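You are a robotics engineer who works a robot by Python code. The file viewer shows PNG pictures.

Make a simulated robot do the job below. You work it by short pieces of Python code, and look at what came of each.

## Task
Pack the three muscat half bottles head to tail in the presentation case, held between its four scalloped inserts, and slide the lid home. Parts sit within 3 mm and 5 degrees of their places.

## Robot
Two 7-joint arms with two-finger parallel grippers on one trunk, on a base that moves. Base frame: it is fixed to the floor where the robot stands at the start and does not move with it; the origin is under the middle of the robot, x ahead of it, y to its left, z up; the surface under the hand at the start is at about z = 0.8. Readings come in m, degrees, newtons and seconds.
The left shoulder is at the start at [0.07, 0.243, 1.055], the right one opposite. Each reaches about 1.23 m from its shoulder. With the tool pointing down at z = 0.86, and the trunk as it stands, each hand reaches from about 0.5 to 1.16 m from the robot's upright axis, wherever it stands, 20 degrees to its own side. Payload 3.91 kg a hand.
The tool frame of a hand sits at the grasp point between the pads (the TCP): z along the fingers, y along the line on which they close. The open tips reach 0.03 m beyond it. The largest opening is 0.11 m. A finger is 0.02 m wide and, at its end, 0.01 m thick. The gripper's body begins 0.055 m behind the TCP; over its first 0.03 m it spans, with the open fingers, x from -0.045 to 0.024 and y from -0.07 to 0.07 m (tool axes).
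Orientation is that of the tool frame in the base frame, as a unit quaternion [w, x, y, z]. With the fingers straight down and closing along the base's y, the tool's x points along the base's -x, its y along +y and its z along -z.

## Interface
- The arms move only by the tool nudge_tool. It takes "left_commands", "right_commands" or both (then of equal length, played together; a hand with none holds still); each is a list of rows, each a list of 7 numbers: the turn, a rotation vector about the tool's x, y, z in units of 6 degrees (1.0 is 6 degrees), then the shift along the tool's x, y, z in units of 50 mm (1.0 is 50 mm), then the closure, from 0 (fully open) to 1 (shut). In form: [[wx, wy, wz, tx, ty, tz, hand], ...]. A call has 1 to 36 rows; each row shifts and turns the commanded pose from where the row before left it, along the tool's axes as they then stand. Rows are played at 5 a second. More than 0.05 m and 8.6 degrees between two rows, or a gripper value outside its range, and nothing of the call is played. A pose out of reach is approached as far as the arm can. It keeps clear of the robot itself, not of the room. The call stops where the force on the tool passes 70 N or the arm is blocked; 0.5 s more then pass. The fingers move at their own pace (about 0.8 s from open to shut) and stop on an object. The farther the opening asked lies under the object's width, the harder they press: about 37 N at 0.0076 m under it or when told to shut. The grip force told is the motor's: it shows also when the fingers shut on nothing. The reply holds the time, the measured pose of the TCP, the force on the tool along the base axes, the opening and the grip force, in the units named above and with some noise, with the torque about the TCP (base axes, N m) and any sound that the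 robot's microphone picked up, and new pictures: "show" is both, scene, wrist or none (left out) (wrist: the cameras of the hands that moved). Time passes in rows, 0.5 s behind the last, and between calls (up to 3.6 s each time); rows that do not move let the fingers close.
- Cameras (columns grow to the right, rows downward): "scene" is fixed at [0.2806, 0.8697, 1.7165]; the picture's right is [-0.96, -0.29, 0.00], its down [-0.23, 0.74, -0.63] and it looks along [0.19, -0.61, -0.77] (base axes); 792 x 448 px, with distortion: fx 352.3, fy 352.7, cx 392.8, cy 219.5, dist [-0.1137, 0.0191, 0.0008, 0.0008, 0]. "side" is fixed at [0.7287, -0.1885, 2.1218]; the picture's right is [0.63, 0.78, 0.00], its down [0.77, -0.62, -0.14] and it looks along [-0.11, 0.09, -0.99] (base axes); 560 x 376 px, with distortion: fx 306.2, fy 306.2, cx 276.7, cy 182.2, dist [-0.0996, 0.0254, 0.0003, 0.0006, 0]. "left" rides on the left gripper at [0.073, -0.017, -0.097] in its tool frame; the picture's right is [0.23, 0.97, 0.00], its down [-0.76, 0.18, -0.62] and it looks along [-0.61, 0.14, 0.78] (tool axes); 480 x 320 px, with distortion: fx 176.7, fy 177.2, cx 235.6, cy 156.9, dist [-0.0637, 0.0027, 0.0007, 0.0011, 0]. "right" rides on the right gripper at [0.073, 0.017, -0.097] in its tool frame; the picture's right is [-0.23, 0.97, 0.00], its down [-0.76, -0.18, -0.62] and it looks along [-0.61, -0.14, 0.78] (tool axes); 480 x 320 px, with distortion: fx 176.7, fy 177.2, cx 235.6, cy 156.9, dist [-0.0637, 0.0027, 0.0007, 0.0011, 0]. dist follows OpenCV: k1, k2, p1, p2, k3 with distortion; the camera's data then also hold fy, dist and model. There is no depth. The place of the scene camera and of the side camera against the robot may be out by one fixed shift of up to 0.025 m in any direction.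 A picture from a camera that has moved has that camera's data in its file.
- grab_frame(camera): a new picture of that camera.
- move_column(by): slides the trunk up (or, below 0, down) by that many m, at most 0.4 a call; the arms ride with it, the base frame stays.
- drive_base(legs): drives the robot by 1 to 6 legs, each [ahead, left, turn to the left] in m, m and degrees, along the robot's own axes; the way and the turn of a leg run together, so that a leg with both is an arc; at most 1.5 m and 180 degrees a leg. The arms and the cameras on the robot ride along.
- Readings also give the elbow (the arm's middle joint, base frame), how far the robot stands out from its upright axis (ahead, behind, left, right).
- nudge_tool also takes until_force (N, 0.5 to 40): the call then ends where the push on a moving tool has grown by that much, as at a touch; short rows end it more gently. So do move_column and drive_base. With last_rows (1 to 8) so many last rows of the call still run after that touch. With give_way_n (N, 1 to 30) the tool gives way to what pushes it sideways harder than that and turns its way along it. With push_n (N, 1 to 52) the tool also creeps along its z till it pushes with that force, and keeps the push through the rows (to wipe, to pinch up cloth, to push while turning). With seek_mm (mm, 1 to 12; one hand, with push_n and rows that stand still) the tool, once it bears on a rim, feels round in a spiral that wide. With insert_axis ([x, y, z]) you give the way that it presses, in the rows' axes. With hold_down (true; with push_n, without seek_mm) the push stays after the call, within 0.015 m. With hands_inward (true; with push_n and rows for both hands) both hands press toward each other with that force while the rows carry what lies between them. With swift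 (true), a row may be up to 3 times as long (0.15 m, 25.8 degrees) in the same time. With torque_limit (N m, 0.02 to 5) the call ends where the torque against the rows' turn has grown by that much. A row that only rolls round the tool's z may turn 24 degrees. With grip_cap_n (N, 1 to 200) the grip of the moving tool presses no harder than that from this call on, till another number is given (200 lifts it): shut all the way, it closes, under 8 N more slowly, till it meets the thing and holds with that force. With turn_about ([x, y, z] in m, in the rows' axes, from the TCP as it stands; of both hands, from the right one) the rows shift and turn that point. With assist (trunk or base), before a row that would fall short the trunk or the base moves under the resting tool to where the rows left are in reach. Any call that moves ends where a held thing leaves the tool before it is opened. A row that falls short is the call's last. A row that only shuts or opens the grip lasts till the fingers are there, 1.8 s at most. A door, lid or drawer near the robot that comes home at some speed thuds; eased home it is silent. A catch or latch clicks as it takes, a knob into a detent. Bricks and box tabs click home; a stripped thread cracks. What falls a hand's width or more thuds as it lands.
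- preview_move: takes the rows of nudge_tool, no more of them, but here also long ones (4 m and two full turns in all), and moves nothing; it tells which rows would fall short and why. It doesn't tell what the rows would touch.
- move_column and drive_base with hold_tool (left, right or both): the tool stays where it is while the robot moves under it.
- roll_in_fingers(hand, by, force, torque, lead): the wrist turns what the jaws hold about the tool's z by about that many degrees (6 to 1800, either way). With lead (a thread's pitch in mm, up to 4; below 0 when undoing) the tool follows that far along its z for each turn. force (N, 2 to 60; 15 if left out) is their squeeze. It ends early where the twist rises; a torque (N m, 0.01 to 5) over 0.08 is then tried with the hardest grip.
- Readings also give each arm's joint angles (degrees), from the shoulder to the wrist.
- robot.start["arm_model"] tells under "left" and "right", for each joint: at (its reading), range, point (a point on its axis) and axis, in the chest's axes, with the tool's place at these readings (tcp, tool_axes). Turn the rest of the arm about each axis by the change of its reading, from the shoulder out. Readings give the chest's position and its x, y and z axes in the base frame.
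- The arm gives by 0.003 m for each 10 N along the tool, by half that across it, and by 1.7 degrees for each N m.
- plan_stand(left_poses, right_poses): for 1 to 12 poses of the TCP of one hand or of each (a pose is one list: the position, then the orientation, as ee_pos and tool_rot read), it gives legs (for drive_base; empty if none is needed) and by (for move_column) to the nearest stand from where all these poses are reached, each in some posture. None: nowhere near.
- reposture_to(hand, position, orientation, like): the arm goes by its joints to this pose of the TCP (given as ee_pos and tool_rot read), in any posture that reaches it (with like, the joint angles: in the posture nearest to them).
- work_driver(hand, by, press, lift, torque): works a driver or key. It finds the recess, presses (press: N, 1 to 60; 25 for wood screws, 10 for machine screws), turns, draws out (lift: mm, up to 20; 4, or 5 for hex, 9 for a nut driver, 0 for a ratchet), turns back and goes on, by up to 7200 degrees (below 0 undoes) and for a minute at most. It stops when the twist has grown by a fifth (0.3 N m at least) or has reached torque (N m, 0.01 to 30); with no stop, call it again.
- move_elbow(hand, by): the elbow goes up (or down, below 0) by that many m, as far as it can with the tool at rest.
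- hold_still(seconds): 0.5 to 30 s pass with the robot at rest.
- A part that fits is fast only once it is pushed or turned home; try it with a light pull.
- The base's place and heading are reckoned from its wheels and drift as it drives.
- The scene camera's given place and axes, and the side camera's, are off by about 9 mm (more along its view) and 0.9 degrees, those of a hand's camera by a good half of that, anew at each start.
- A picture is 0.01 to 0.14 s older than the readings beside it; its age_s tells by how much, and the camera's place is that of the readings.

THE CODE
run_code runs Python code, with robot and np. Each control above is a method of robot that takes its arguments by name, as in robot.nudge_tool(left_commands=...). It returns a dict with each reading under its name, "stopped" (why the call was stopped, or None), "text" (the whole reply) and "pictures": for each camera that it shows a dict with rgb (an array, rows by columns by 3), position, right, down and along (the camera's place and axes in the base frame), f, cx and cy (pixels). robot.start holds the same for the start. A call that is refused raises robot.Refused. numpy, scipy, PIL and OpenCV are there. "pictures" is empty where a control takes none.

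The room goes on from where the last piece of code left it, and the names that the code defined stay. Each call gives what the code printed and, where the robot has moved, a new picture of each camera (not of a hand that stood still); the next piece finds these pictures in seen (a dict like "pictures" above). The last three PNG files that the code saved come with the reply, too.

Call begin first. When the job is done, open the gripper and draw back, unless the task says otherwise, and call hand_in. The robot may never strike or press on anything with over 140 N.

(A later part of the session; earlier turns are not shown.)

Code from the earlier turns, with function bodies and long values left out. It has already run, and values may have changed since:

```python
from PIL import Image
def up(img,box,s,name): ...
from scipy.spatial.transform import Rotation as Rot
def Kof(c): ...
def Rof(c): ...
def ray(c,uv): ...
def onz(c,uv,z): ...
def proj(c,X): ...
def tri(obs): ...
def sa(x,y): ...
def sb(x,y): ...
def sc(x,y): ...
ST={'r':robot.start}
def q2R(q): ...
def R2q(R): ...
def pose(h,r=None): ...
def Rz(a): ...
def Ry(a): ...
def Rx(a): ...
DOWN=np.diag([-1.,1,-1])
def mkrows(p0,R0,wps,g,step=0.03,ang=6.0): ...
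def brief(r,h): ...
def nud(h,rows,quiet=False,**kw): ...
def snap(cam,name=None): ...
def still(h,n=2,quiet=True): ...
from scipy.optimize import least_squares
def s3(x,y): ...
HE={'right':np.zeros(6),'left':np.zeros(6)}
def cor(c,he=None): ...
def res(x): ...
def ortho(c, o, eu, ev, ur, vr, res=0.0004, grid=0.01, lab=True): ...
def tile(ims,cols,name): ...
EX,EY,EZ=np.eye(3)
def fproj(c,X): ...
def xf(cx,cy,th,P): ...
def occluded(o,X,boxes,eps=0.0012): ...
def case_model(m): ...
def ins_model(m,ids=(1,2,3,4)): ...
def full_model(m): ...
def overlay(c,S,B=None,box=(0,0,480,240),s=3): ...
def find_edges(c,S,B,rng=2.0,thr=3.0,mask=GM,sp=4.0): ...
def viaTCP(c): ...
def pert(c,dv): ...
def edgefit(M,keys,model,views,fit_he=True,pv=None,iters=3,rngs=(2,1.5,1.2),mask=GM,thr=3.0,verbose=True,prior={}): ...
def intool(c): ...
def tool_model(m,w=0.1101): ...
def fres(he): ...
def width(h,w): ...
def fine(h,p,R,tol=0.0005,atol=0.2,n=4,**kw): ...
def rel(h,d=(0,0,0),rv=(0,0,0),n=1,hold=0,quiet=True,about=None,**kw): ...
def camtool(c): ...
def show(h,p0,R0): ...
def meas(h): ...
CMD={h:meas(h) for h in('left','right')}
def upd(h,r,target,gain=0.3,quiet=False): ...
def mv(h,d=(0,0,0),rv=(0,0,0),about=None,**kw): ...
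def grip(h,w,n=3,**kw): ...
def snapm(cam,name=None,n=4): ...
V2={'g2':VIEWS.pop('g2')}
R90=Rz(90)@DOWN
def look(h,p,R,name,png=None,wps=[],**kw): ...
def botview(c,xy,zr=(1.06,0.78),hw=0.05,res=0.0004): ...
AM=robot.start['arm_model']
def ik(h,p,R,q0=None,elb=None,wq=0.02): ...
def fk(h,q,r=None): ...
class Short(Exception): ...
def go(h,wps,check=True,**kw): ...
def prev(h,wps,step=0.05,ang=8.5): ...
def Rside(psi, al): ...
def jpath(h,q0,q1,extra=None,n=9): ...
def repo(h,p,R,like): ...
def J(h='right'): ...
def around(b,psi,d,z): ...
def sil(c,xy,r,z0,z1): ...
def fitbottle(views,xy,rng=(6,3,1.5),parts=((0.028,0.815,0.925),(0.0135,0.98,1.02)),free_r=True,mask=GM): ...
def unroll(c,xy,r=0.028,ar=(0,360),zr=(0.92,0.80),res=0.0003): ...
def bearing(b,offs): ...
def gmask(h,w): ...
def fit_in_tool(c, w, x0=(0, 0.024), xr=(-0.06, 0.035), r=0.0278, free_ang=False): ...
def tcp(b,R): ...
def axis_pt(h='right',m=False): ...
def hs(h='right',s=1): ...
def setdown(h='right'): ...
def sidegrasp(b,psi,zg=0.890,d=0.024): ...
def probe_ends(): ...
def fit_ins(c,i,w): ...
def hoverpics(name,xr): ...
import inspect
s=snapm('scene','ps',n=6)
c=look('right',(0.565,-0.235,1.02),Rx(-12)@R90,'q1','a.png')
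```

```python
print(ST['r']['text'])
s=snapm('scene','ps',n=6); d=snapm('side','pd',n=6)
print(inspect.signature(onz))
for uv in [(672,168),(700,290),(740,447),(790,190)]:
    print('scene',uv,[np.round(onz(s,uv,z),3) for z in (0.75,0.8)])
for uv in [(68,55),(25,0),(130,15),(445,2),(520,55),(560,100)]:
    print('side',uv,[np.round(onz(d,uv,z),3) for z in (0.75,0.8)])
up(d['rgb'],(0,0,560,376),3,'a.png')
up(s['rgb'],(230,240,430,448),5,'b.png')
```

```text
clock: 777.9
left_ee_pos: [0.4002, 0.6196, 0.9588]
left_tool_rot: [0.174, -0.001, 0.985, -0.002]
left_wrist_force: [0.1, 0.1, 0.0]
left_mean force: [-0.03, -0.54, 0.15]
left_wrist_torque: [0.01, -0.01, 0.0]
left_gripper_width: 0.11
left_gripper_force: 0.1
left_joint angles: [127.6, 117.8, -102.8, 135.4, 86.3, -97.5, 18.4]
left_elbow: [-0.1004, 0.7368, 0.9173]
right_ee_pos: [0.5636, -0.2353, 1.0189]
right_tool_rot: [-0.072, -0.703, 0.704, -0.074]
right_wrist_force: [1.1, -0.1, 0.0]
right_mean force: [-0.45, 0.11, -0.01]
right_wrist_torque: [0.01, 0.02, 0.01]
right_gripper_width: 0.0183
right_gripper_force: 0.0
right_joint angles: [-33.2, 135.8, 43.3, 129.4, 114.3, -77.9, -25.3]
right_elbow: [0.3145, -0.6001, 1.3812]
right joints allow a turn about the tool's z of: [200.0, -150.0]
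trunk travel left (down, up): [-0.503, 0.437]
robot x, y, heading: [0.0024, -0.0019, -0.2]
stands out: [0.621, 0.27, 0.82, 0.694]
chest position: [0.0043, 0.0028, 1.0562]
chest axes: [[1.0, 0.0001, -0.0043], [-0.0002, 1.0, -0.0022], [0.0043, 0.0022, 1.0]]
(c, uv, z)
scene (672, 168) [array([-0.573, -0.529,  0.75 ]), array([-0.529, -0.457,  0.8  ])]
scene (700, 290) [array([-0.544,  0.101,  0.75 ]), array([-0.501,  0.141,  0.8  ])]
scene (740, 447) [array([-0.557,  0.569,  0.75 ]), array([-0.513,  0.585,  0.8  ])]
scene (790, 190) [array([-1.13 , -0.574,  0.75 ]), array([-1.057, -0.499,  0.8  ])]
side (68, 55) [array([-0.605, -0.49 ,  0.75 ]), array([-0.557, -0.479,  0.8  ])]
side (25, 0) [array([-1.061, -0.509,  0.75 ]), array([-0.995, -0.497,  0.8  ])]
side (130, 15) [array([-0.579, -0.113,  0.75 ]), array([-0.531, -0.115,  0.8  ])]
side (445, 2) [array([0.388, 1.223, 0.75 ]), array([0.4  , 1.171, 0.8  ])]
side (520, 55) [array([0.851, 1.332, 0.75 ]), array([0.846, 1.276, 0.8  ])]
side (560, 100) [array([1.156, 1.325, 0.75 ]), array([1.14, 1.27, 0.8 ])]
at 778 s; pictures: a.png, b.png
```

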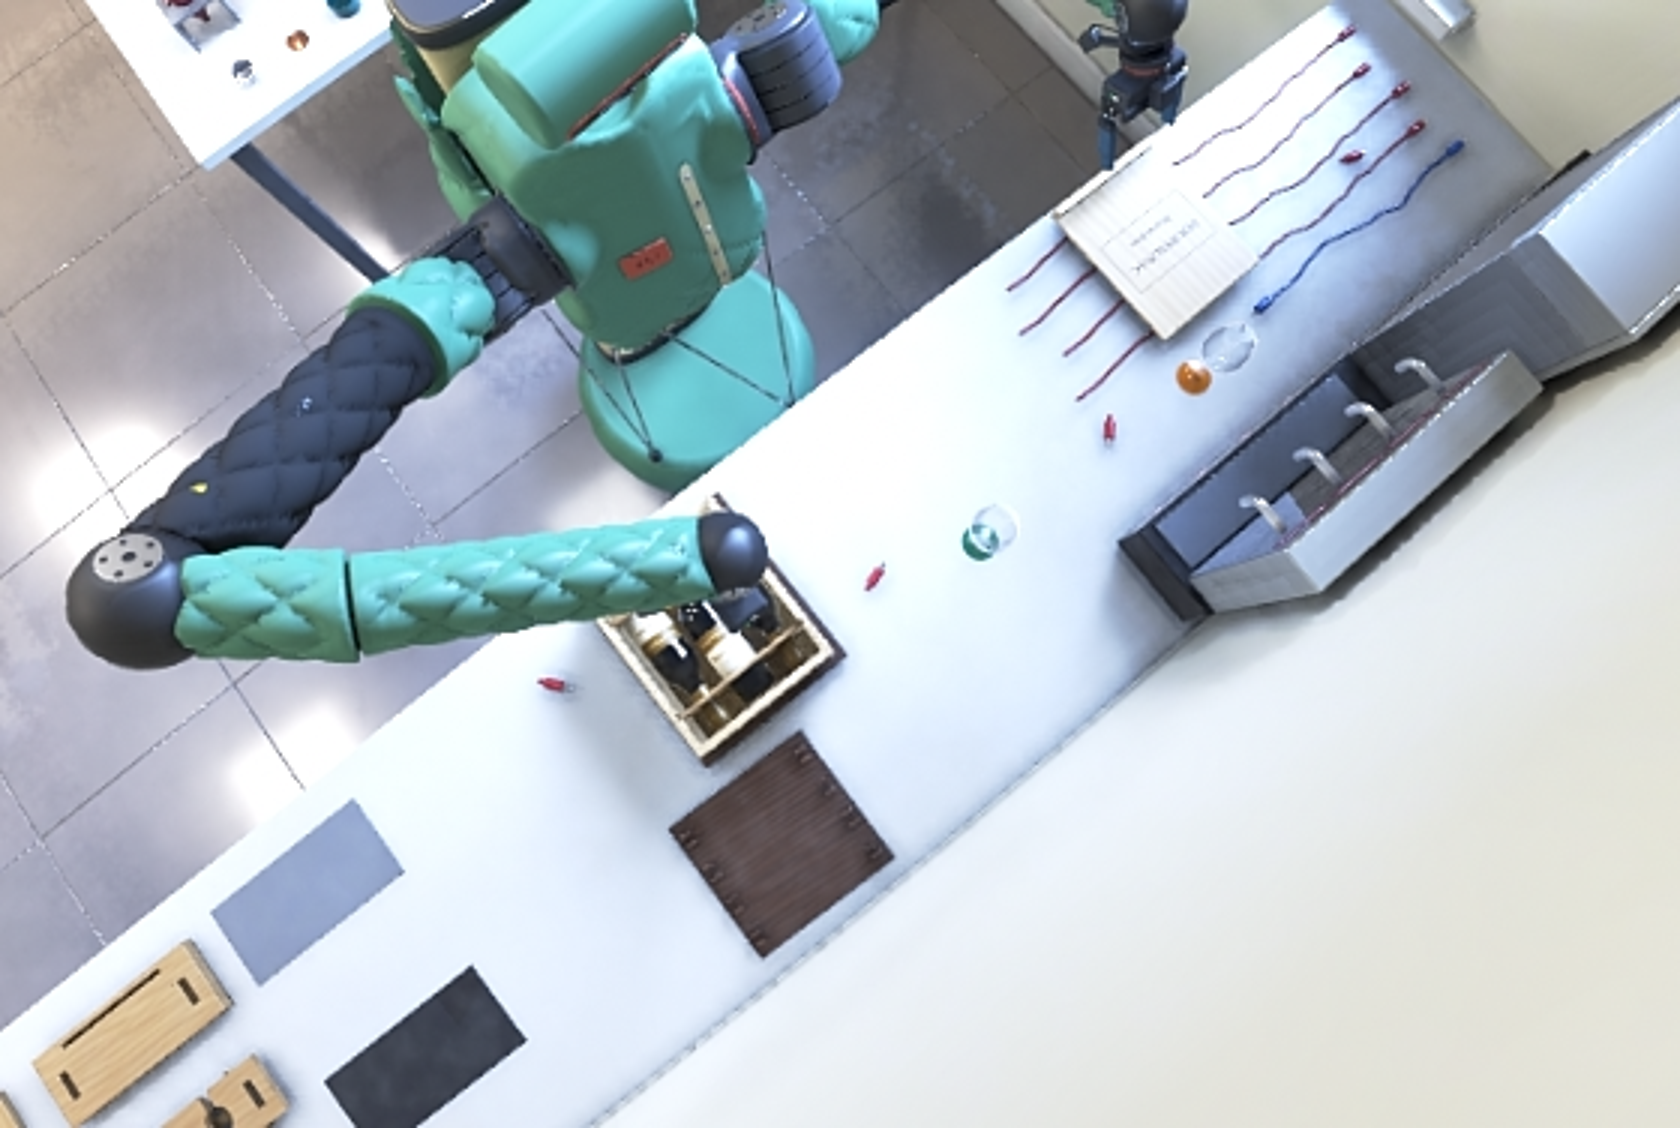

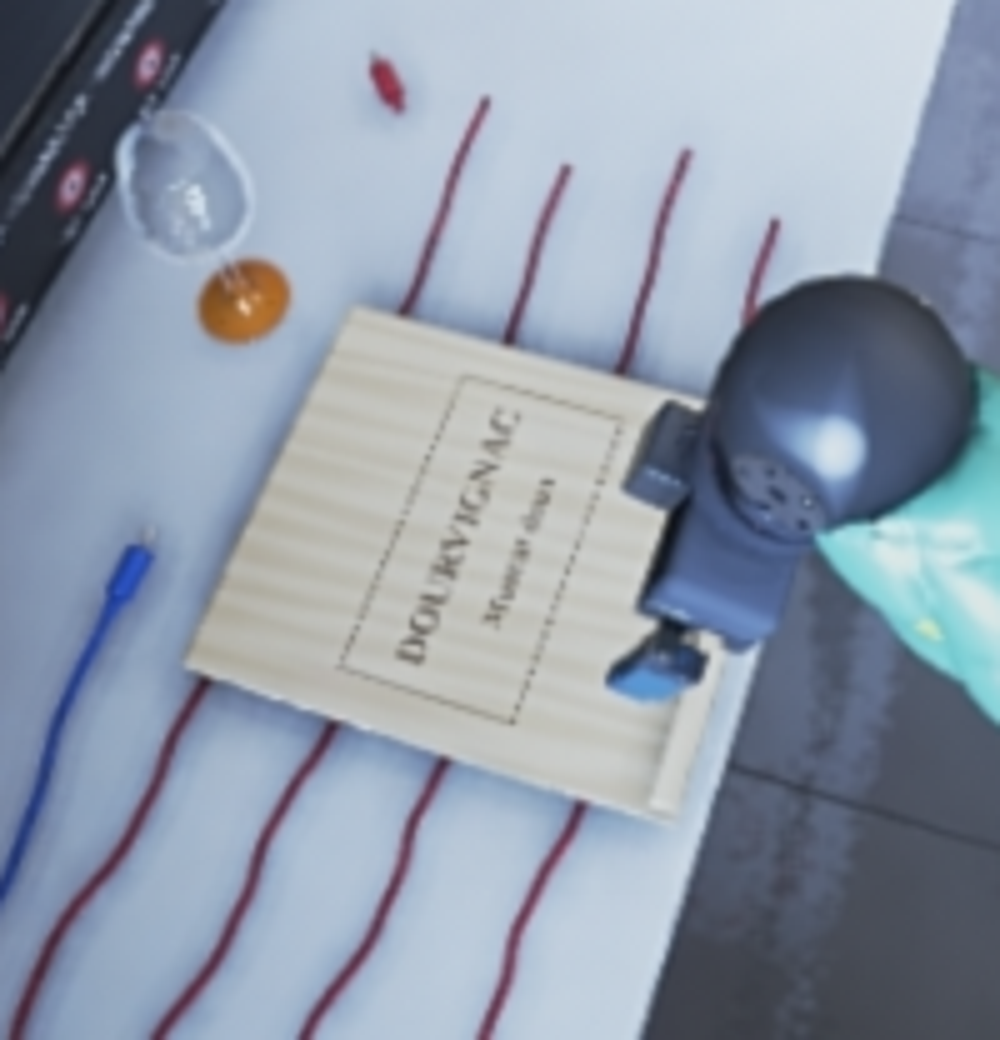

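```python
for h in ('left','right'):
    print(h,[j['range'] for j in robot.start['arm_model'][h]['joints']] if 'joints' in robot.start['arm_model'][h] else robot.start['arm_model'][h])
for uv in [(700,110),(745,150),(690,95),(655,85),(600,70),(480,25)]:
    print('scene floor',uv,np.round(onz(s,uv,0.0),2))
```

```text
left {'at': [88.22, 35.25, -63.27, 89.81, 87.89, -115.42, 53.67], 'range': [[-66.0, 170.0], [-23.0, 147.0], [-147.0, 147.0], [2.0, 144.0], [-164.0, 164.0], [-115.0, 115.0], [-172.0, 172.0]], 'point': [[0.0603, 0.1573, 0.0011], [0.0603, 0.244, 0.001], [0.1928, 0.3376, -0.0021], [0.5213, 0.529, 0.0072], [0.6359, 0.4344, 0.0767], [0.815, 0.1877, 0.2258], [0.816, 0.1876, 0.1708]], 'axis': [[0.0, -1.0, 0.0014], [0.0218, 0.0014, 0.9998], [-0.8164, -0.5772, 0.0186], [0.2401, -0.3686, -0.8981], [-0.5278, 0.7269, -0.4394], [-0.8054, -0.5927, -0.013], [-0.0171, 0.0014, 0.9999]], 'slides': [False, False, False, False, False, False, False], 'tcp': [0.8183, 0.1874, 0.0358], 'tool_axes': [[-0.9999, -0.0003, -0.0171], [-0.0002, 1.0, -0.0014], [0.0171, -0.0014, -0.9999]]}
right {'at': [-21.18, 128.7, 28.25, 107.97, 124.46, -80.69, 31.92], 'range': [[-66.0, 170.0], [-23.0, 147.0], [-147.0, 147.0], [2.0, 144.0], [-164.0, 164.0], [-115.0, 115.0], [-172.0, 172.0]], 'point': [[0.0603, -0.1544, 0.0015], [0.0603, -0.241, 0.0016], [0.0961, -0.3675, 0.0967], [0.215, -0.6516, 0.3199], [0.3679, -0.5924, 0.3174], [0.653, -0.4152, 0.2672], [0.654, -0.4152, 0.2122]], 'axis': [[0.0, -1.0, 0.0014], [-0.9357, 0.0005, 0.3527], [0.2205, -0.7796, 0.5862], [-0.2005, 0.5519, 0.8094], [0.84, 0.5221, -0.1479], [0.5292, -0.8484, 0.0106], [0.0176, -0.0016, -0.9998]], 'slides': [False, False, False, False, False, False, False], 'tcp': [0.6564, -0.4155, 0.0772], 'tool_axes': [[-0.9998, -0.0007, -0.0176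], [-0.0007, 1.0, -0.0016], [0.0176, -0.0016, -0.9998]]}
scene floor (700, 110) [-1.75 -2.67  0.  ]
scene floor (745, 150) [-2.01 -2.13 -0.  ]
scene floor (690, 95) [-1.73 -2.95  0.  ]
scene floor (655, 85) [-1.37 -3.    0.  ]
scene floor (600, 70) [-0.81 -3.09  0.  ]
scene floor (480, 25) [ 0.58 -3.79  0.  ]
at 778 s; pictures: none, as the robot has not moved
```

```python
def fkb(h,q,b):
    r={'chest axes':(Rz(b[2])).T.tolist(),'chest position':[b[0],b[1],b[3]]}
    return fk(h,q,r)
def ikm(h,p,R,b,q0,wq=0.0):
    rg=np.array(AM[h]['range']);mid=rg.mean(1);half=(rg[:,1]-rg[:,0])/2
    def f(q):
        pp,RR,_=fkb(h,q,b)
        return np.r_[(pp-p)*1000,Rot.from_matrix(RR@R.T).as_rotvec()*300,3*np.exp(-(half-np.abs(q-mid))/12),wq*(q-q0)]
    s=least_squares(f,np.clip(q0,rg[:,0]+1,rg[:,1]-1),bounds=(rg[:,0],rg[:,1]),max_nfev=60)
    return s.x,np.linalg.norm(s.fun[:6]),(half-np.abs(s.x-mid)).min()
Rm90=Rz(-90)@DOWN
seedsL={'alt':np.array([127.6,117.8,-102.8,135.4,86.3,-97.5,18.4]),'first':np.array([-30,130,-35,120,-115,-75,20.])}
def ev(h,ps,R,b,q0):
    out=[];q=q0
    for p in ps:
        q,e,m=ikm(h,np.array(p),R,b,q,0.002);out.append((q.round(0),round(e,1),round(m),fkb(h,q,b)[2][3].round(2)))
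    return out
for nm,R in (('Rm90',Rm90),('R90',R90)):
  for b in [(0,0,0,1.056),(-0.15,0,0,1.056),(-0.15,0,0,1.25),(-0.15,0.15,0,1.25)]:
    for sn,q0 in seedsL.items():
        print(nm,b,sn,ev('left',[(0.40,0.62,0.85)],R,b,q0)[0])
```

```text
Rm90 (0, 0, 0, 1.056) alt (array([ 63., 110., -72., 130.,  92., -79., -69.]), np.float64(0.0), 14, array([-0.07,  0.76,  1.13]))
Rm90 (0, 0, 0, 1.056) first (array([ 31., 117., -51., 130., -82.,  64., 110.]), np.float64(0.0), 14, array([-0.04,  0.74,  1.26]))
Rm90 (-0.15, 0, 0, 1.056) alt (array([ 72.,  92., -75., 116.,  89., -88., -66.]), np.float64(0.0), 27, array([-0.07,  0.79,  1.06]))
Rm90 (-0.15, 0, 0, 1.056) first (array([ -3., 108., -13., 116., -79.,  69., 112.]), np.float64(0.0), 28, array([-0.05,  0.76,  1.22]))
Rm90 (-0.15, 0, 0, 1.25) alt (array([ 75.,  88., -99., 111.,  81., -68., -65.]), np.float64(0.0), 33, array([-0.03,  0.78,  1.23]))
Rm90 (-0.15, 0, 0, 1.25) first (array([-38., 108.,   1., 111., -89.,  50., 117.]), np.float64(0.0), 28, array([0.04, 0.76, 1.36]))
Rm90 (-0.15, 0.15, 0, 1.25) alt (array([  75.,   80., -100.,  121.,   75.,  -71.,  -46.]), np.float64(0.0), 23, array([0.04, 0.92, 1.21]))
Rm90 (-0.15, 0.15, 0, 1.25) first (array([-50., 123.,   9., 121., -93.,  41., 140.]), np.float64(0.0), 16, array([0.16, 0.84, 1.42]))
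R90 (0, 0, 0, 1.056) alt (array([ 77., 109., -83., 130.,  90., -84., 112.]), np.float64(0.0), 14, array([-0.08,  0.77,  1.09]))
R90 (0, 0, 0, 1.056) first (array([ -18.,  147.,  -47.,  130., -164.,  -12.,   20.]), np.float64(73.7), 0, array([0.22, 0.56, 1.47]))
R90 (-0.15, 0, 0, 1.056) alt (array([ 72.,  92., -75., 116.,  89., -88., 114.]), np.float64(0.0), 27, array([-0.07,  0.79,  1.06]))
R90 (-0.15, 0, 0, 1.056) first (array([ -27.,  147.,  -33.,  116., -164.,  -21.,   30.]), np.float64(89.1), 0, array([0.14, 0.56, 1.44]))
R90 (-0.15, 0, 0, 1.25) alt (array([ 74.,  88., -98., 111.,  81., -68., 115.]), np.float64(0.0), 33, array([-0.03,  0.78,  1.23]))
R90 (-0.15, 0, 0, 1.25) first (array([ -50.,  147.,  -24.,  111., -164.,  -11.,   34.]), np.float64(24.4), 0, array([0.27, 0.55, 1.51]))
R90 (-0.15, 0.15, 0, 1.25) alt (array([ 73.,  80., -98., 121.,  75., -71., 134.]), np.float64(0.0), 23, array([0.04, 0.92, 1.21]))
R90 (-0.15, 0.15, 0, 1.25) first (array([-50., 123.,   8., 121., -93.,  41., -40.]), np.float64(0.0), 16, array([0.16, 0.84, 1.42]))
at 778 s; pictures: none, as the robot has not moved
```

```python
ps=[(0.15,-0.275,0.922),(0.29,-0.275,0.922),(0.44,-0.275,0.922)]
qa=np.array([75,88,-99,111,81,-68,-65.])
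for b in [(-0.15,-0.8,0,1.25),(-0.15,-0.9,0,1.25),(-0.3,-0.9,0,1.25),(-0.35,-0.85,0,1.25),(-0.2,-0.75,0,1.25),(-0.2,-0.75,0,1.15),(-0.2,-0.8,20,1.25),(-0.25,-0.85,30,1.25),(-0.1,-0.9,45,1.25)]:
    print(b)
    for o in ev('left',ps,Rm90,b,qa): print('   ',o)
```

```text
(-0.15, -0.8, 0, 1.25)
    (array([ 56., 112., -87., 144.,  73., -64., -53.]), np.float64(0.1), 0, array([-0.23, -0.04,  1.34]))
    (array([ 50.,  97., -72., 132.,  79., -71., -52.]), np.float64(0.0), 12, array([-0.1 , -0.01,  1.28]))
    (array([ 75.,  82., -90., 116.,  82., -78., -55.]), np.float64(0.0), 28, array([ 0.02, -0.03,  1.22]))
(-0.15, -0.9, 0, 1.25)
    (array([ 59., 117., -90., 135.,  80., -62., -69.]), np.float64(0.0), 9, array([-0.27, -0.16,  1.36]))
    (array([ 54., 102., -77., 124.,  83., -68., -66.]), np.float64(0.0), 20, array([-0.15, -0.12,  1.3 ]))
    (array([ 68.,  86., -83., 109.,  84., -77., -67.]), np.float64(0.0), 35, array([-0.02, -0.12,  1.23]))
(-0.3, -0.9, 0, 1.25)
    (array([ 63., 101., -84., 123.,  83., -71., -66.]), np.float64(0.0), 21, array([-0.29, -0.12,  1.28]))
    (array([ 72.,  86., -87., 109.,  84., -77., -67.]), np.float64(0.0), 35, array([-0.17, -0.12,  1.23]))
    (array([ 85.,  71., -99.,  89.,  89., -77., -71.]), np.float64(0.0), 38, array([-0.03, -0.16,  1.23]))
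(-0.35, -0.85, 0, 1.25)
    (array([ 67.,  93., -86., 122.,  81., -75., -60.]), np.float64(0.0), 22, array([-0.28, -0.06,  1.25]))
    (array([ 81.,  80., -96., 107.,  84., -77., -62.]), np.float64(0.0), 37, array([-0.16, -0.08,  1.23]))
    (array([  87.,   65., -101.,   86.,   90.,  -76.,  -69.]), np.float64(0.0), 39, array([-0.03, -0.13,  1.23]))
(-0.2, -0.75, 0, 1.25)
    (array([ 53., 102., -80., 144.,  73., -69., -44.]), np.float64(0.1), 0, array([-0.2 ,  0.03,  1.3 ]))
    (array([ 62.,  88., -80., 130.,  78., -77., -46.]), np.float64(0.0), 14, array([-0.09,  0.03,  1.23]))
    (array([ 83.,  74., -98., 113.,  83., -78., -51.]), np.float64(0.0), 31, array([0.04, 0.  , 1.22]))
(-0.2, -0.75, 0, 1.15)
    (array([ 12., 120., -36., 144.,  94., -55., -51.]), np.float64(18.1), 0, array([-0.17, -0.03,  1.4 ]))
    (array([-10., 105.,  -3., 132.,  92., -71., -47.]), np.float64(0.0), 12, array([-0.08,  0.02,  1.28]))
    (array([-40., 119.,  21., 115., 103., -61., -54.]), np.float64(0.0), 26, array([ 0.06, -0.04,  1.34]))
(-0.2, -0.8, 20, 1.25)
    (array([  82.,   77., -100.,  133.,   76.,  -78.,  -53.]), np.float64(0.0), 11, array([-0.26, -0.01,  1.22]))
    (array([  87.,   63., -103.,  118.,   82.,  -77.,  -54.]), np.float64(0.0), 26, array([-0.12, -0.02,  1.23]))
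    (array([  89.,   48., -104.,   99.,   87.,  -76.,  -59.]), np.float64(0.0), 39, array([ 0.  , -0.06,  1.24]))
(-0.25, -0.85, 30, 1.25)
    (array([  87.,   61., -104.,  119.,   81.,  -77.,  -60.]), np.float64(0.0), 25, array([-0.29, -0.07,  1.23]))
    (array([  89.,   47., -104.,  103.,   86.,  -76.,  -63.]), np.float64(0.0), 39, array([-0.16, -0.09,  1.24]))
    (array([  89.,   31., -104.,   81.,   92.,  -76.,  -71.]), np.float64(0.0), 39, array([-0.03, -0.15,  1.23]))
(-0.1, -0.9, 45, 1.25)
    (array([  87.,   58., -104.,  121.,   81.,  -77.,  -71.]), np.float64(0.0), 23, array([-0.32, -0.15,  1.23]))
    (array([  89.,   43., -105.,  107.,   85.,  -76.,  -70.]), np.float64(0.0), 37, array([-0.18, -0.15,  1.24]))
    (array([  89.,   28., -104.,   88.,   90.,  -75.,  -74.]), np.float64(0.0), 40, array([-0.03, -0.18,  1.24]))
at 778 s; pictures: none, as the robot has not moved
```

```python
def resync():
    for h in ('left','right'): CMD[h]=meas(h)
    r=ST['r'];print('base',r['robot x, y, heading'],'chest',r['chest position'],'out',r['stands out'],'stopped',r['stopped'])
    for h in ('left','right'): print(h,CMD[h][0].round(4),r[h+'_joint angles'],r[h+'_elbow'])
ST['r']=robot.move_column(by=0.19);resync()
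ST['r']=robot.drive_base(legs=[[-0.15,0,0]]);resync()
```

```text
base [0.0024, -0.0019, -0.2] chest [0.0054, 0.0025, 1.2463] out [0.623, 0.27, 0.82, 0.695] stopped None
left [0.4018 0.6214 1.1484] [127.5, 118.0, -103.0, 135.4, 86.1, -97.4, 18.3] [-0.0985, 0.7359, 1.1061]
right [ 0.5646 -0.2359  1.2084] [-33.4, 135.6, 43.4, 129.5, 114.1, -78.0, -25.2] [0.3131, -0.6028, 1.5697]
base [-0.15, 0.002, -0.0] chest [-0.1438, 0.0026, 1.2467] out [0.623, 0.27, 0.82, 0.694] stopped None
left [0.2526 0.62   1.1492] [127.5, 117.9, -103.0, 135.4, 86.1, -97.4, 18.3] [-0.2486, 0.74, 1.1045]
right [ 0.4166 -0.2344  1.209 ] [-33.5, 135.8, 43.4, 129.4, 114.2, -78.1, -25.3] [0.1683, -0.6012, 1.5721]
at 783 s; pictures: scene, right, left, side
```

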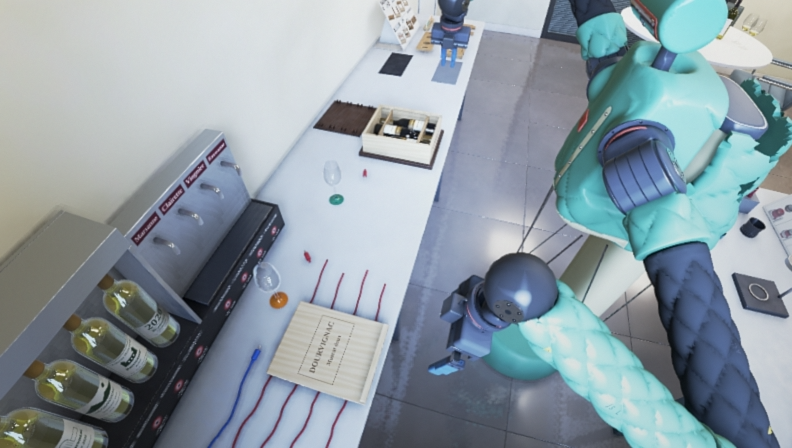

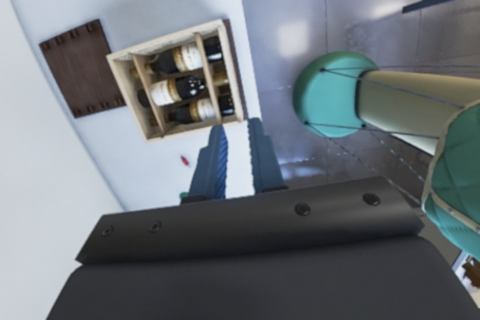

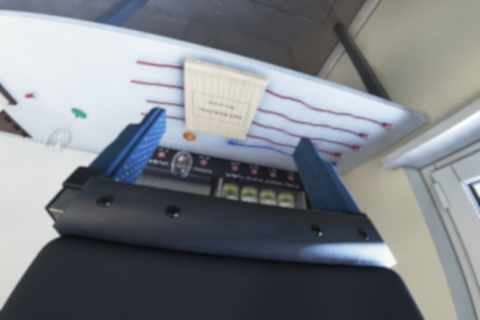

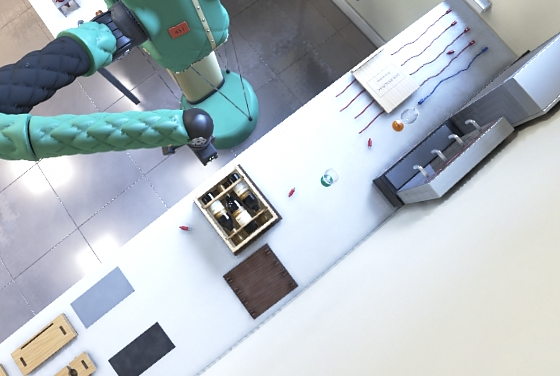

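```python
W=[((0.36,0.62,1.02),Ry(-20)@DOWN),((0.50,0.62,0.99),DOWN),((0.43,0.62,0.92),DOWN),((0.50,0.60,0.98),Rm90),((0.40,0.64,0.90),Rm90)]
prev('left',W)
look('left',(0.50,0.62,0.99),DOWN,'m1',wps=W[:1])
look('left',(0.43,0.62,0.92),DOWN,'m2')
look('left',(0.50,0.58,0.98),Rm90,'m3')
look('left',(0.40,0.64,0.90),Rm90,'m4')
print(ST['r']['left_joint angles'])
tile([Image.fromarray(V2[k]['rgb']).crop((0,0,480,260)).resize((960,520),Image.BICUBIC) for k in('m1','m2','m3','m4')],2,'a.png')
```

```text
23 every row is in reach
err [-1.1 -0.2  0.8] [-0.06  0.12  0.09] [786s] left p=[0.4998 0.62   0.9912] z=[-0.004 -0.002 -1.   ] y=[-0.002  1.    -0.002] F=[0.3, 0.0, 0.6] T=[0.01, -0.01, 0.02] w=0.11 gf=0.2 stop=None
err [-0.8  0.2 -1.3] [-0.03  0.12  0.11] [788s] left p=[0.4294 0.6212 0.9191] z=[-0.004 -0.002 -1.   ] y=[-0.002  1.    -0.002] F=[0.7, 0.3, 0.2] T=[0.03, 0.02, 0.03] w=0.11 gf=0.1 stop=None
err [0.1 1.1 0.8] [-0.29 -0.03 -0.3 ] [792s] left p=[0.5005 0.5813 0.9811] z=[-0.    -0.006 -1.   ] y=[ 1.    -0.006  0.   ] F=[0.8, 0.5, 0.9] T=[-0.03, 0.0, -0.03] w=0.11 gf=0.1 stop=None
err [0.3 0.1 0.3] [ 0.23  0.12 -0.04] [794s] left p=[0.4005 0.6406 0.9003] z=[-0.001  0.004 -1.   ] y=[ 1.     0.    -0.001] F=[0.2, -0.7, -0.1] T=[0.0, 0.01, -0.02] w=0.11 gf=0.0 stop=None
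[102.0, 92.5, -118.7, 113.6, 82.3, -74.8, -67.9]
at 794 s; pictures: scene, left, side, a.png
```

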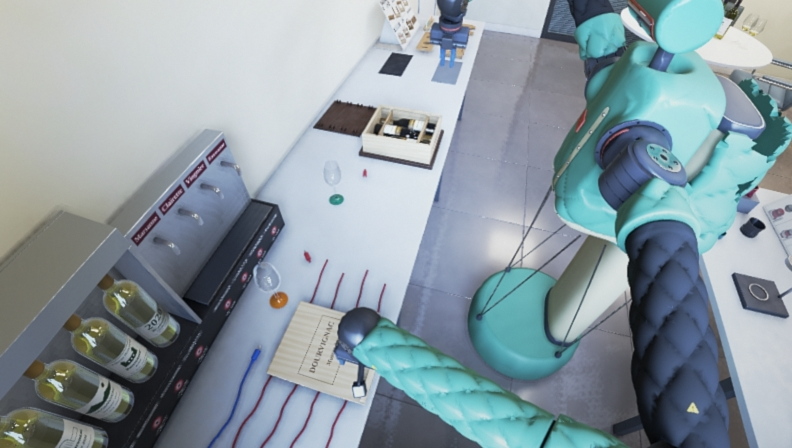

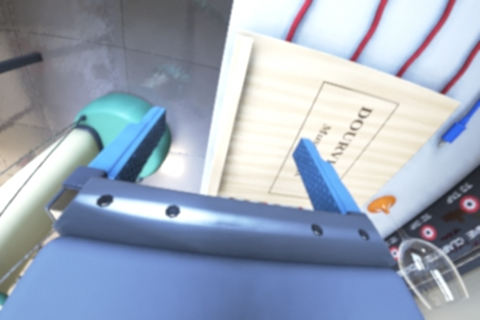

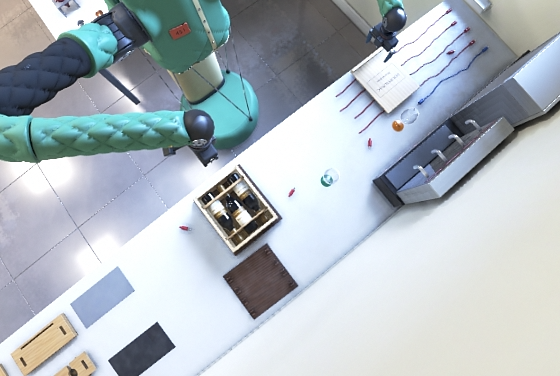

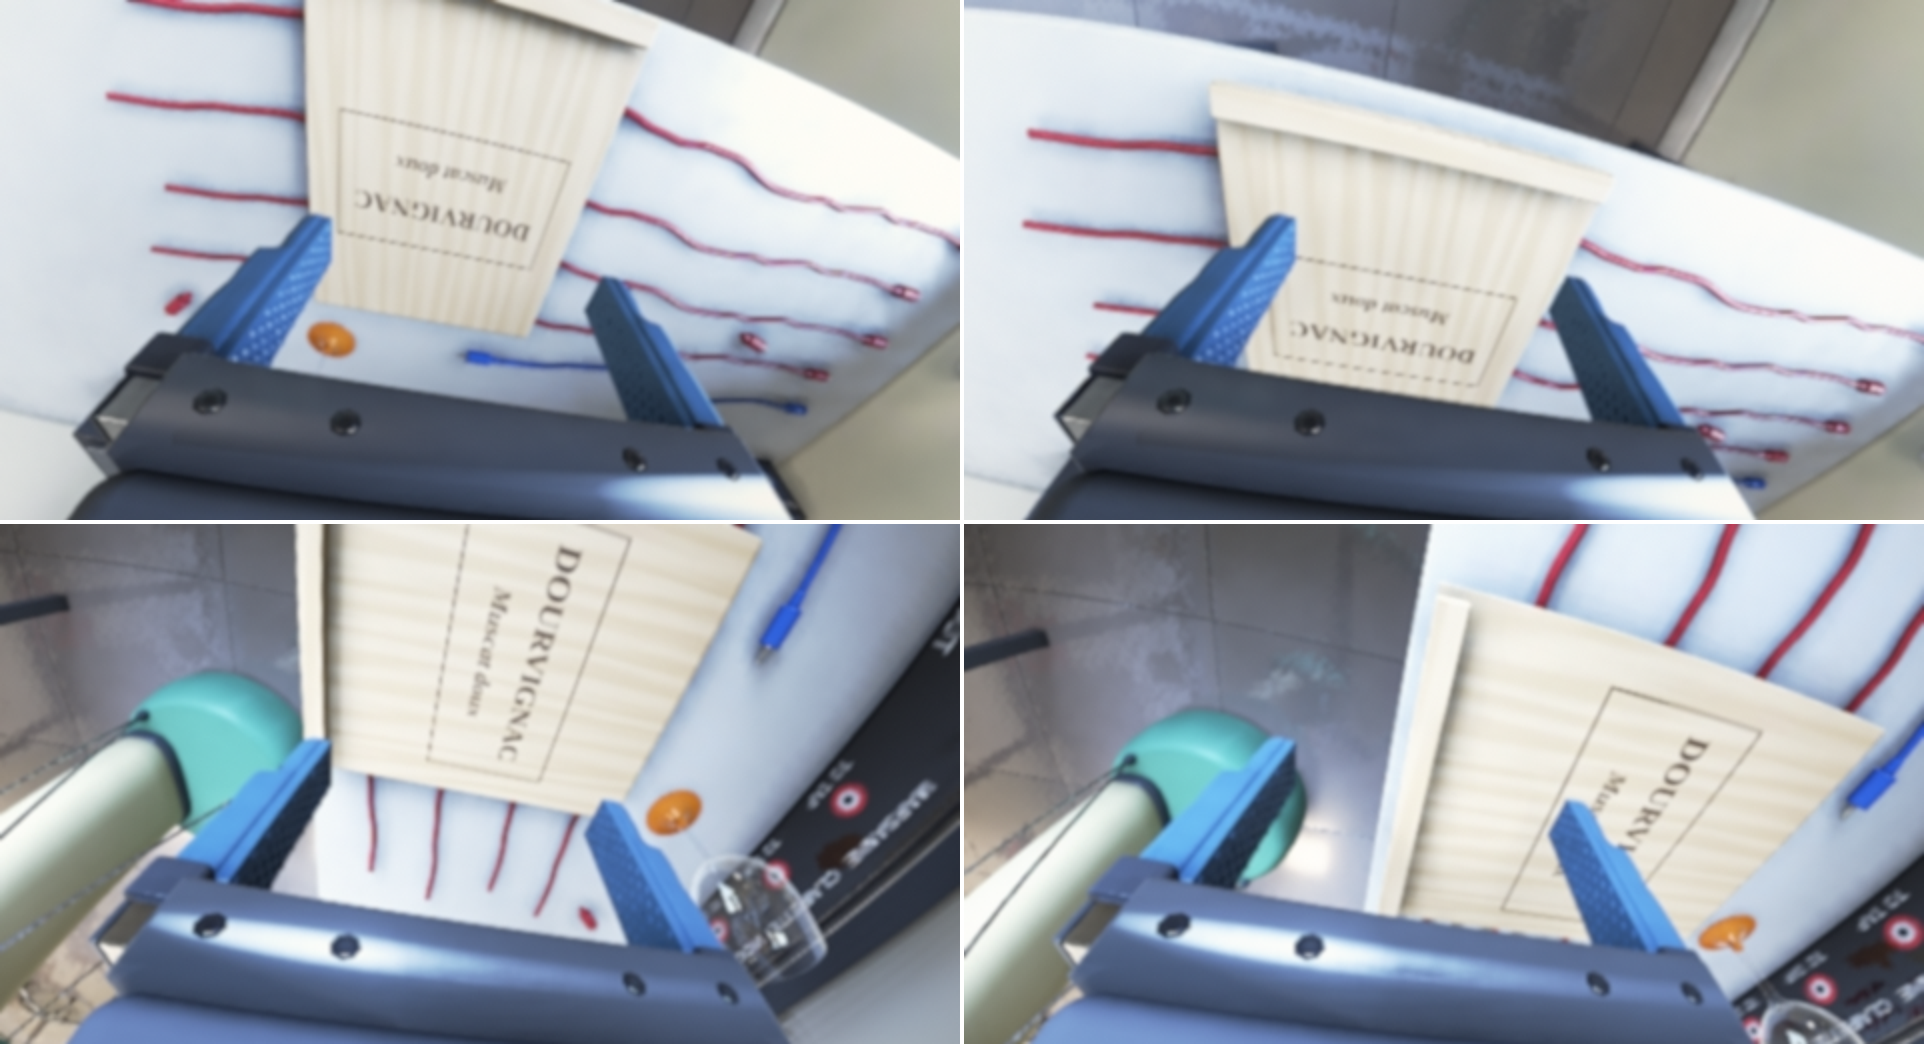

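```python
W=[((0.42,0.63,0.93),Rm90),((0.40,0.62,0.93),DOWN),((0.40,0.62,0.87),Ry(-35)@DOWN),((0.42,0.62,0.93),DOWN),((0.44,0.60,0.92),R90),((0.52,0.62,0.98),R90)]
prev('left',W)
look('left',(0.40,0.62,0.87),Ry(-35)@DOWN,'m5',wps=W[:2])
look('left',(0.43,0.59,0.91),R90,'m6',wps=W[3:4])
look('left',(0.53,0.60,0.99),R90,'m7')
print(ST['r']['left_joint angles'])
tile([Image.fromarray(V2[k]['rgb']).crop((0,0,480,260)).resize((960,520),Image.BICUBIC) for k in('m5','m6','m7')],2,'a.png')
up(V2['m5']['rgb'],(80,10,400,150),5,'b.png')
```

```text
36 every row is in reach
err [ 0.1 -0.4  1.6] [0.13 0.02 0.27] [799s] left p=[0.4005 0.6195 0.8709] z=[ 0.572  0.003 -0.82 ] y=[-0.004  1.     0.001] F=[0.3, 0.0, 0.2] T=[0.02, 0.05, -0.01] w=0.11 gf=0.1 stop=None
err [ 0.9 -0.1  1.1] [-0.1  -0.07  0.03] [804s] left p=[0.4306 0.5903 0.9112] z=[ 0.001 -0.001 -1.   ] y=[-1.    -0.    -0.001] F=[0.0, -0.1, -0.3] T=[0.02, 0.0, 0.01] w=0.11 gf=0.1 stop=None
err [-0.1  0.2  0.4] [-0.13 -0.11 -0.05] [806s] left p=[0.5304 0.6009 0.9903] z=[ 0.001 -0.001 -1.   ] y=[-1.    -0.    -0.001] F=[0.2, 0.6, 0.9] T=[-0.03, 0.0, -0.01] w=0.11 gf=0.1 stop=None
[94.1, 79.7, -101.7, 104.1, 88.6, -81.9, 114.4]
at 806 s; pictures: scene, left, side, a.png, b.png
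```

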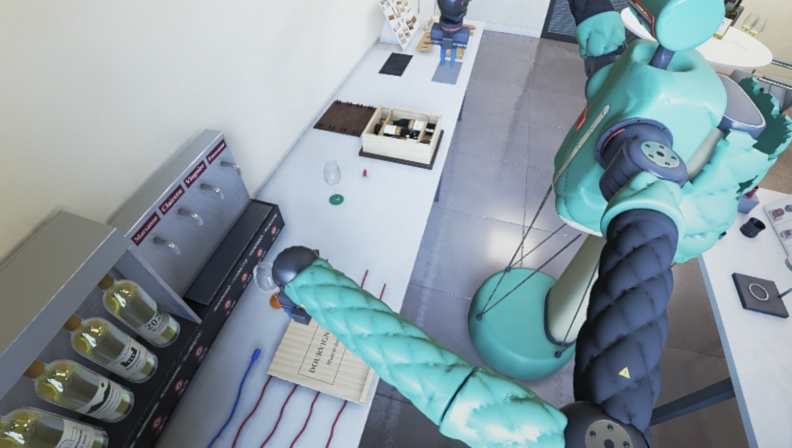

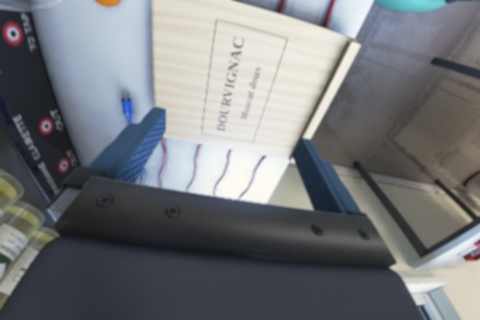

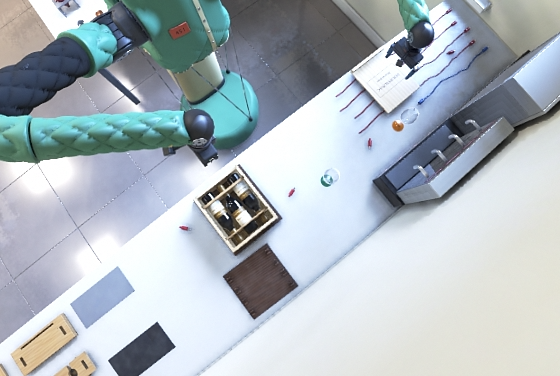

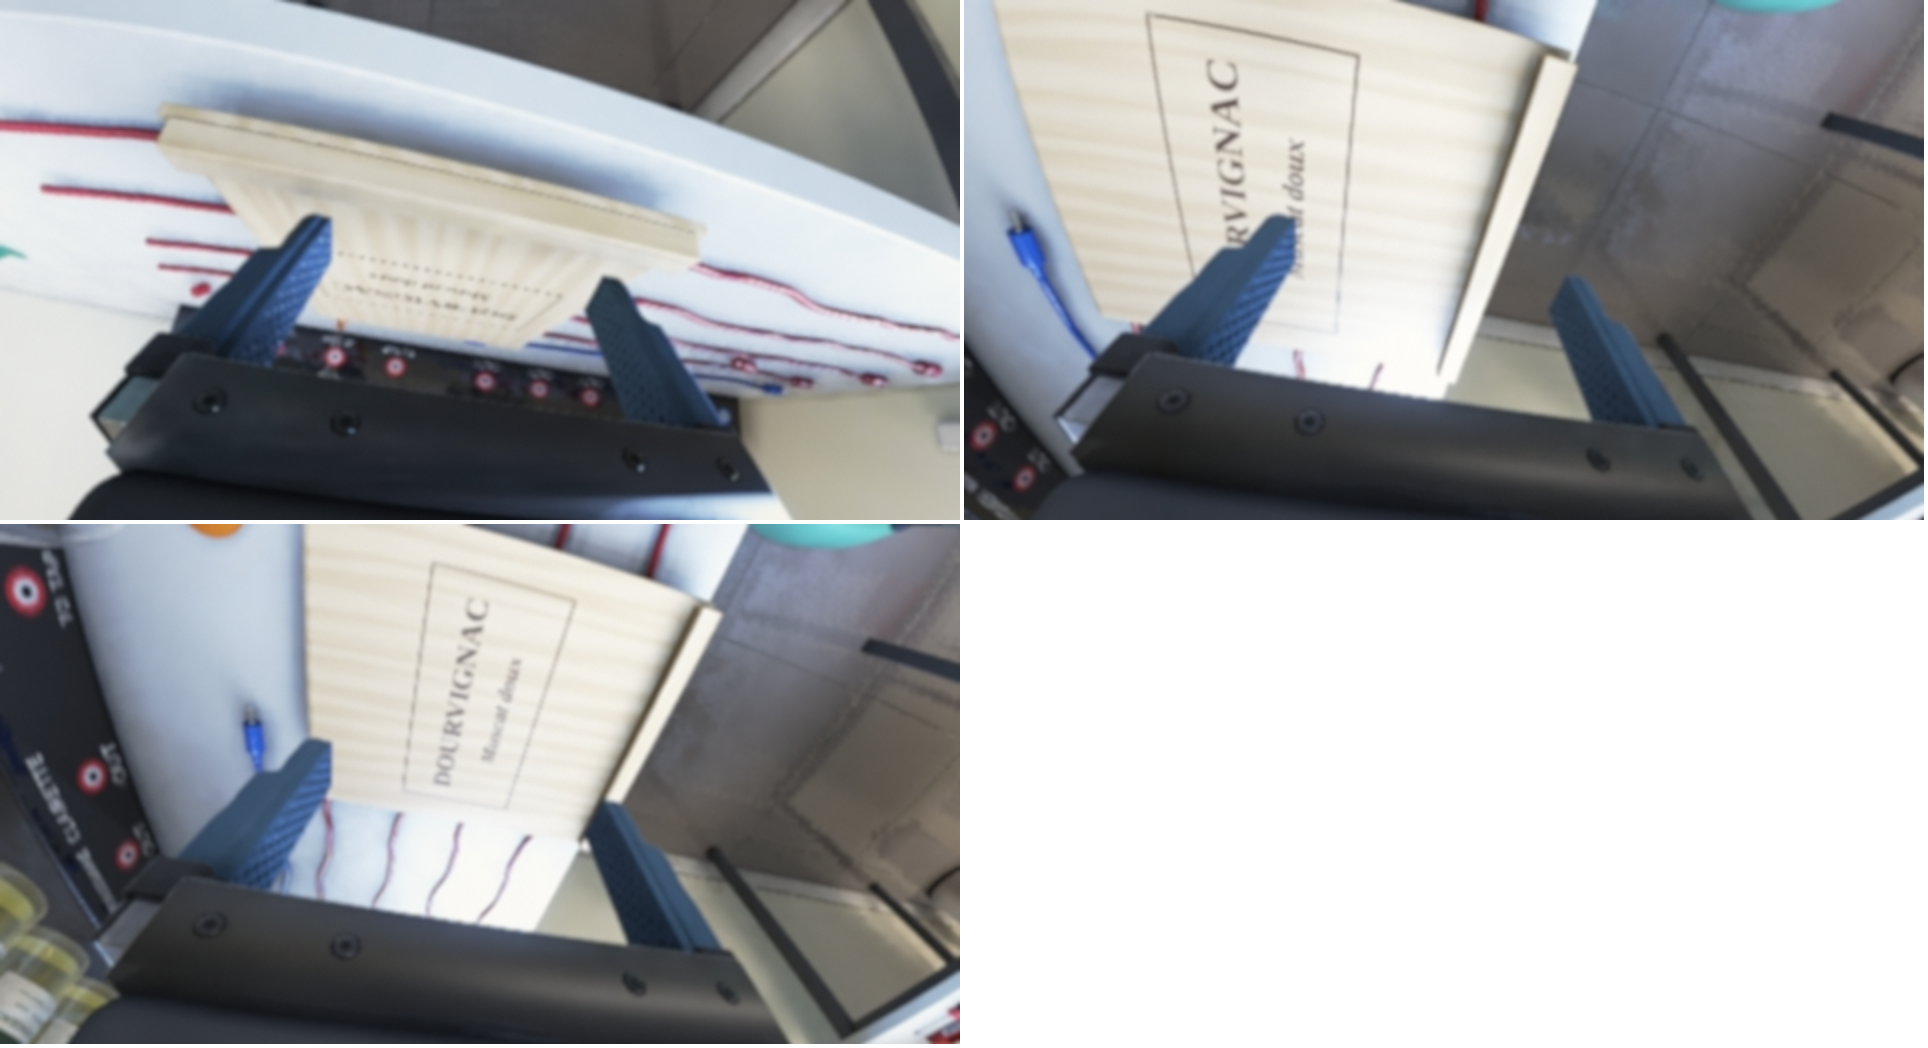

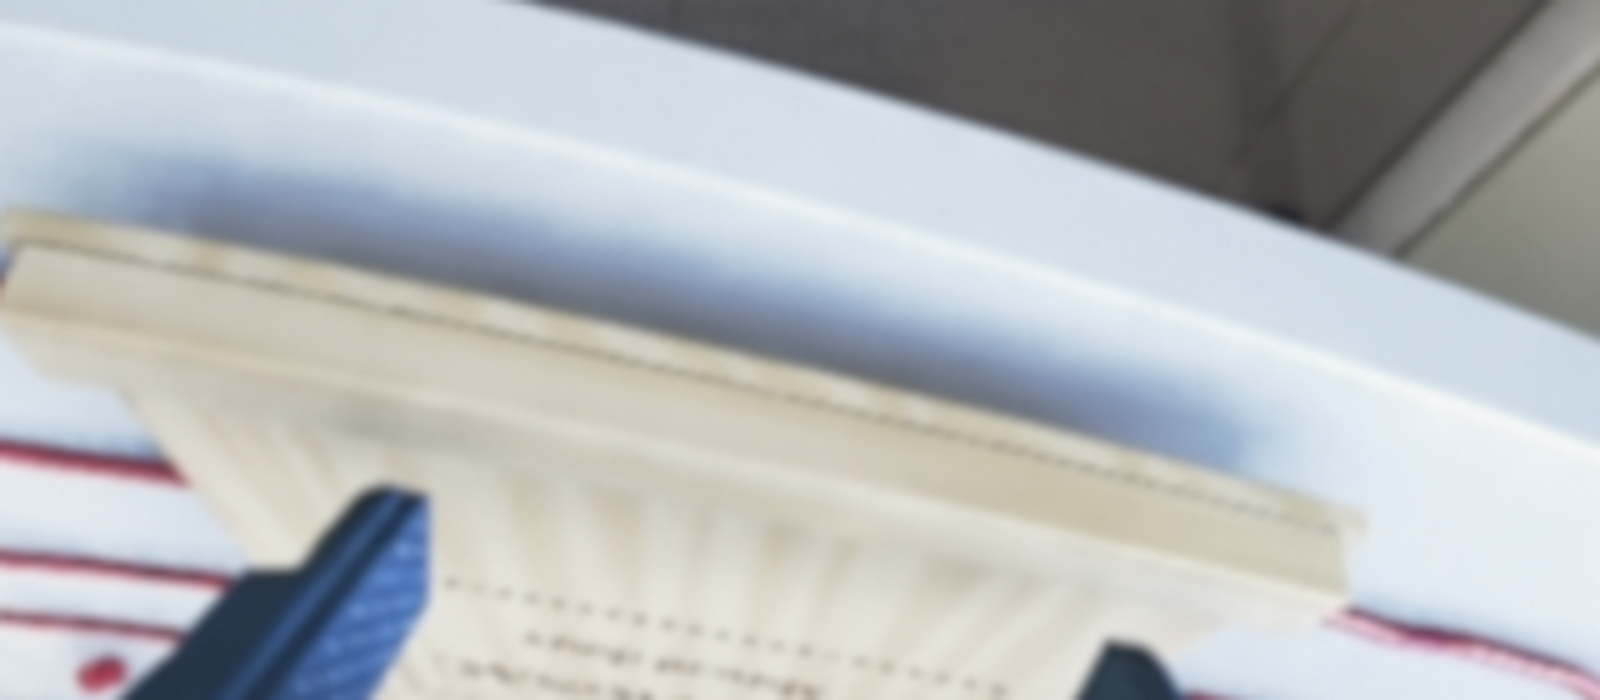

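```python
obs={'nR':{'m1':(341,108),'m3':(428,238),'m4':(537,386),'m6':(395,56),'m7':(575,78)},
'nL':{'m1':(570,162),'m4':(648,164),'m6':(373,333),'m7':(508,284)},
'fR':{'m1':(339,233),'m3':(541,257),'m6':(183,13),'m7':(433,40)},
'fL':{'m1':(531,269),'m3':(631,14),'m4':(797,209),'m7':(404,268)},
'cfL':{'m1':(529,338),'m3':(761,14),'m4':(920,208),'m6':(137,318)}}
obs={k:{v:(np.array(p)+.5)/2-.5 for v,p in o.items()} for k,o in obs.items()}
X0=np.array([tri([(V2[v],p) for v,p in o.items()])[0] for o in obs.values()]);print(X0.round(4))
def f(x):
    he=x[:6];X=x[6:].reshape(-1,3);o=[]
    for Xi,ob in zip(X,obs.values()):
        for v,p in ob.items(): o.append(fproj(cor(V2[v],he),Xi[None])[0]-p)
    return np.r_[np.concatenate(o),he[:3]/0.005*.4,he[3:]/0.01*.4]
sol=least_squares(f,np.r_[np.zeros(6),X0.ravel()],x_scale=0.003)
print(sol.x[:3]*1000,np.degrees(sol.x[3:6]),np.sqrt(np.mean(sol.fun[:-6]**2)));print(sol.x[6:].reshape(-1,3).round(4))
HE['left']=sol.x[:6].copy()
im=ortho(V2['m1'],(0,0,sol.x[8]),EY,EX,(0.76,0.48),(0.68,0.35),0.0004)
im2=ortho(V2['m2'],(0,0,sol.x[8]),EY,EX,(0.76,0.48),(0.68,0.35),0.0004)
tile([im,im2],2,'a.png')
```

```text
[[0.4782 0.5273 0.8283]
 [0.4768 0.6876 0.8266]
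 [0.5695 0.5287 0.8283]
 [0.5671 0.689  0.8273]
 [0.6409 0.7108 0.8281]]
[-1.1624 -0.8082 -0.1746] [ 0.2221  0.6864 -0.1266] 0.39132766448054945
[[0.4787 0.5269 0.825 ]
 [0.4759 0.6889 0.8235]
 [0.5708 0.5285 0.8228]
 [0.5669 0.6912 0.825 ]
 [0.6422 0.7144 0.8248]]
at 806 s; pictures: a.png
```

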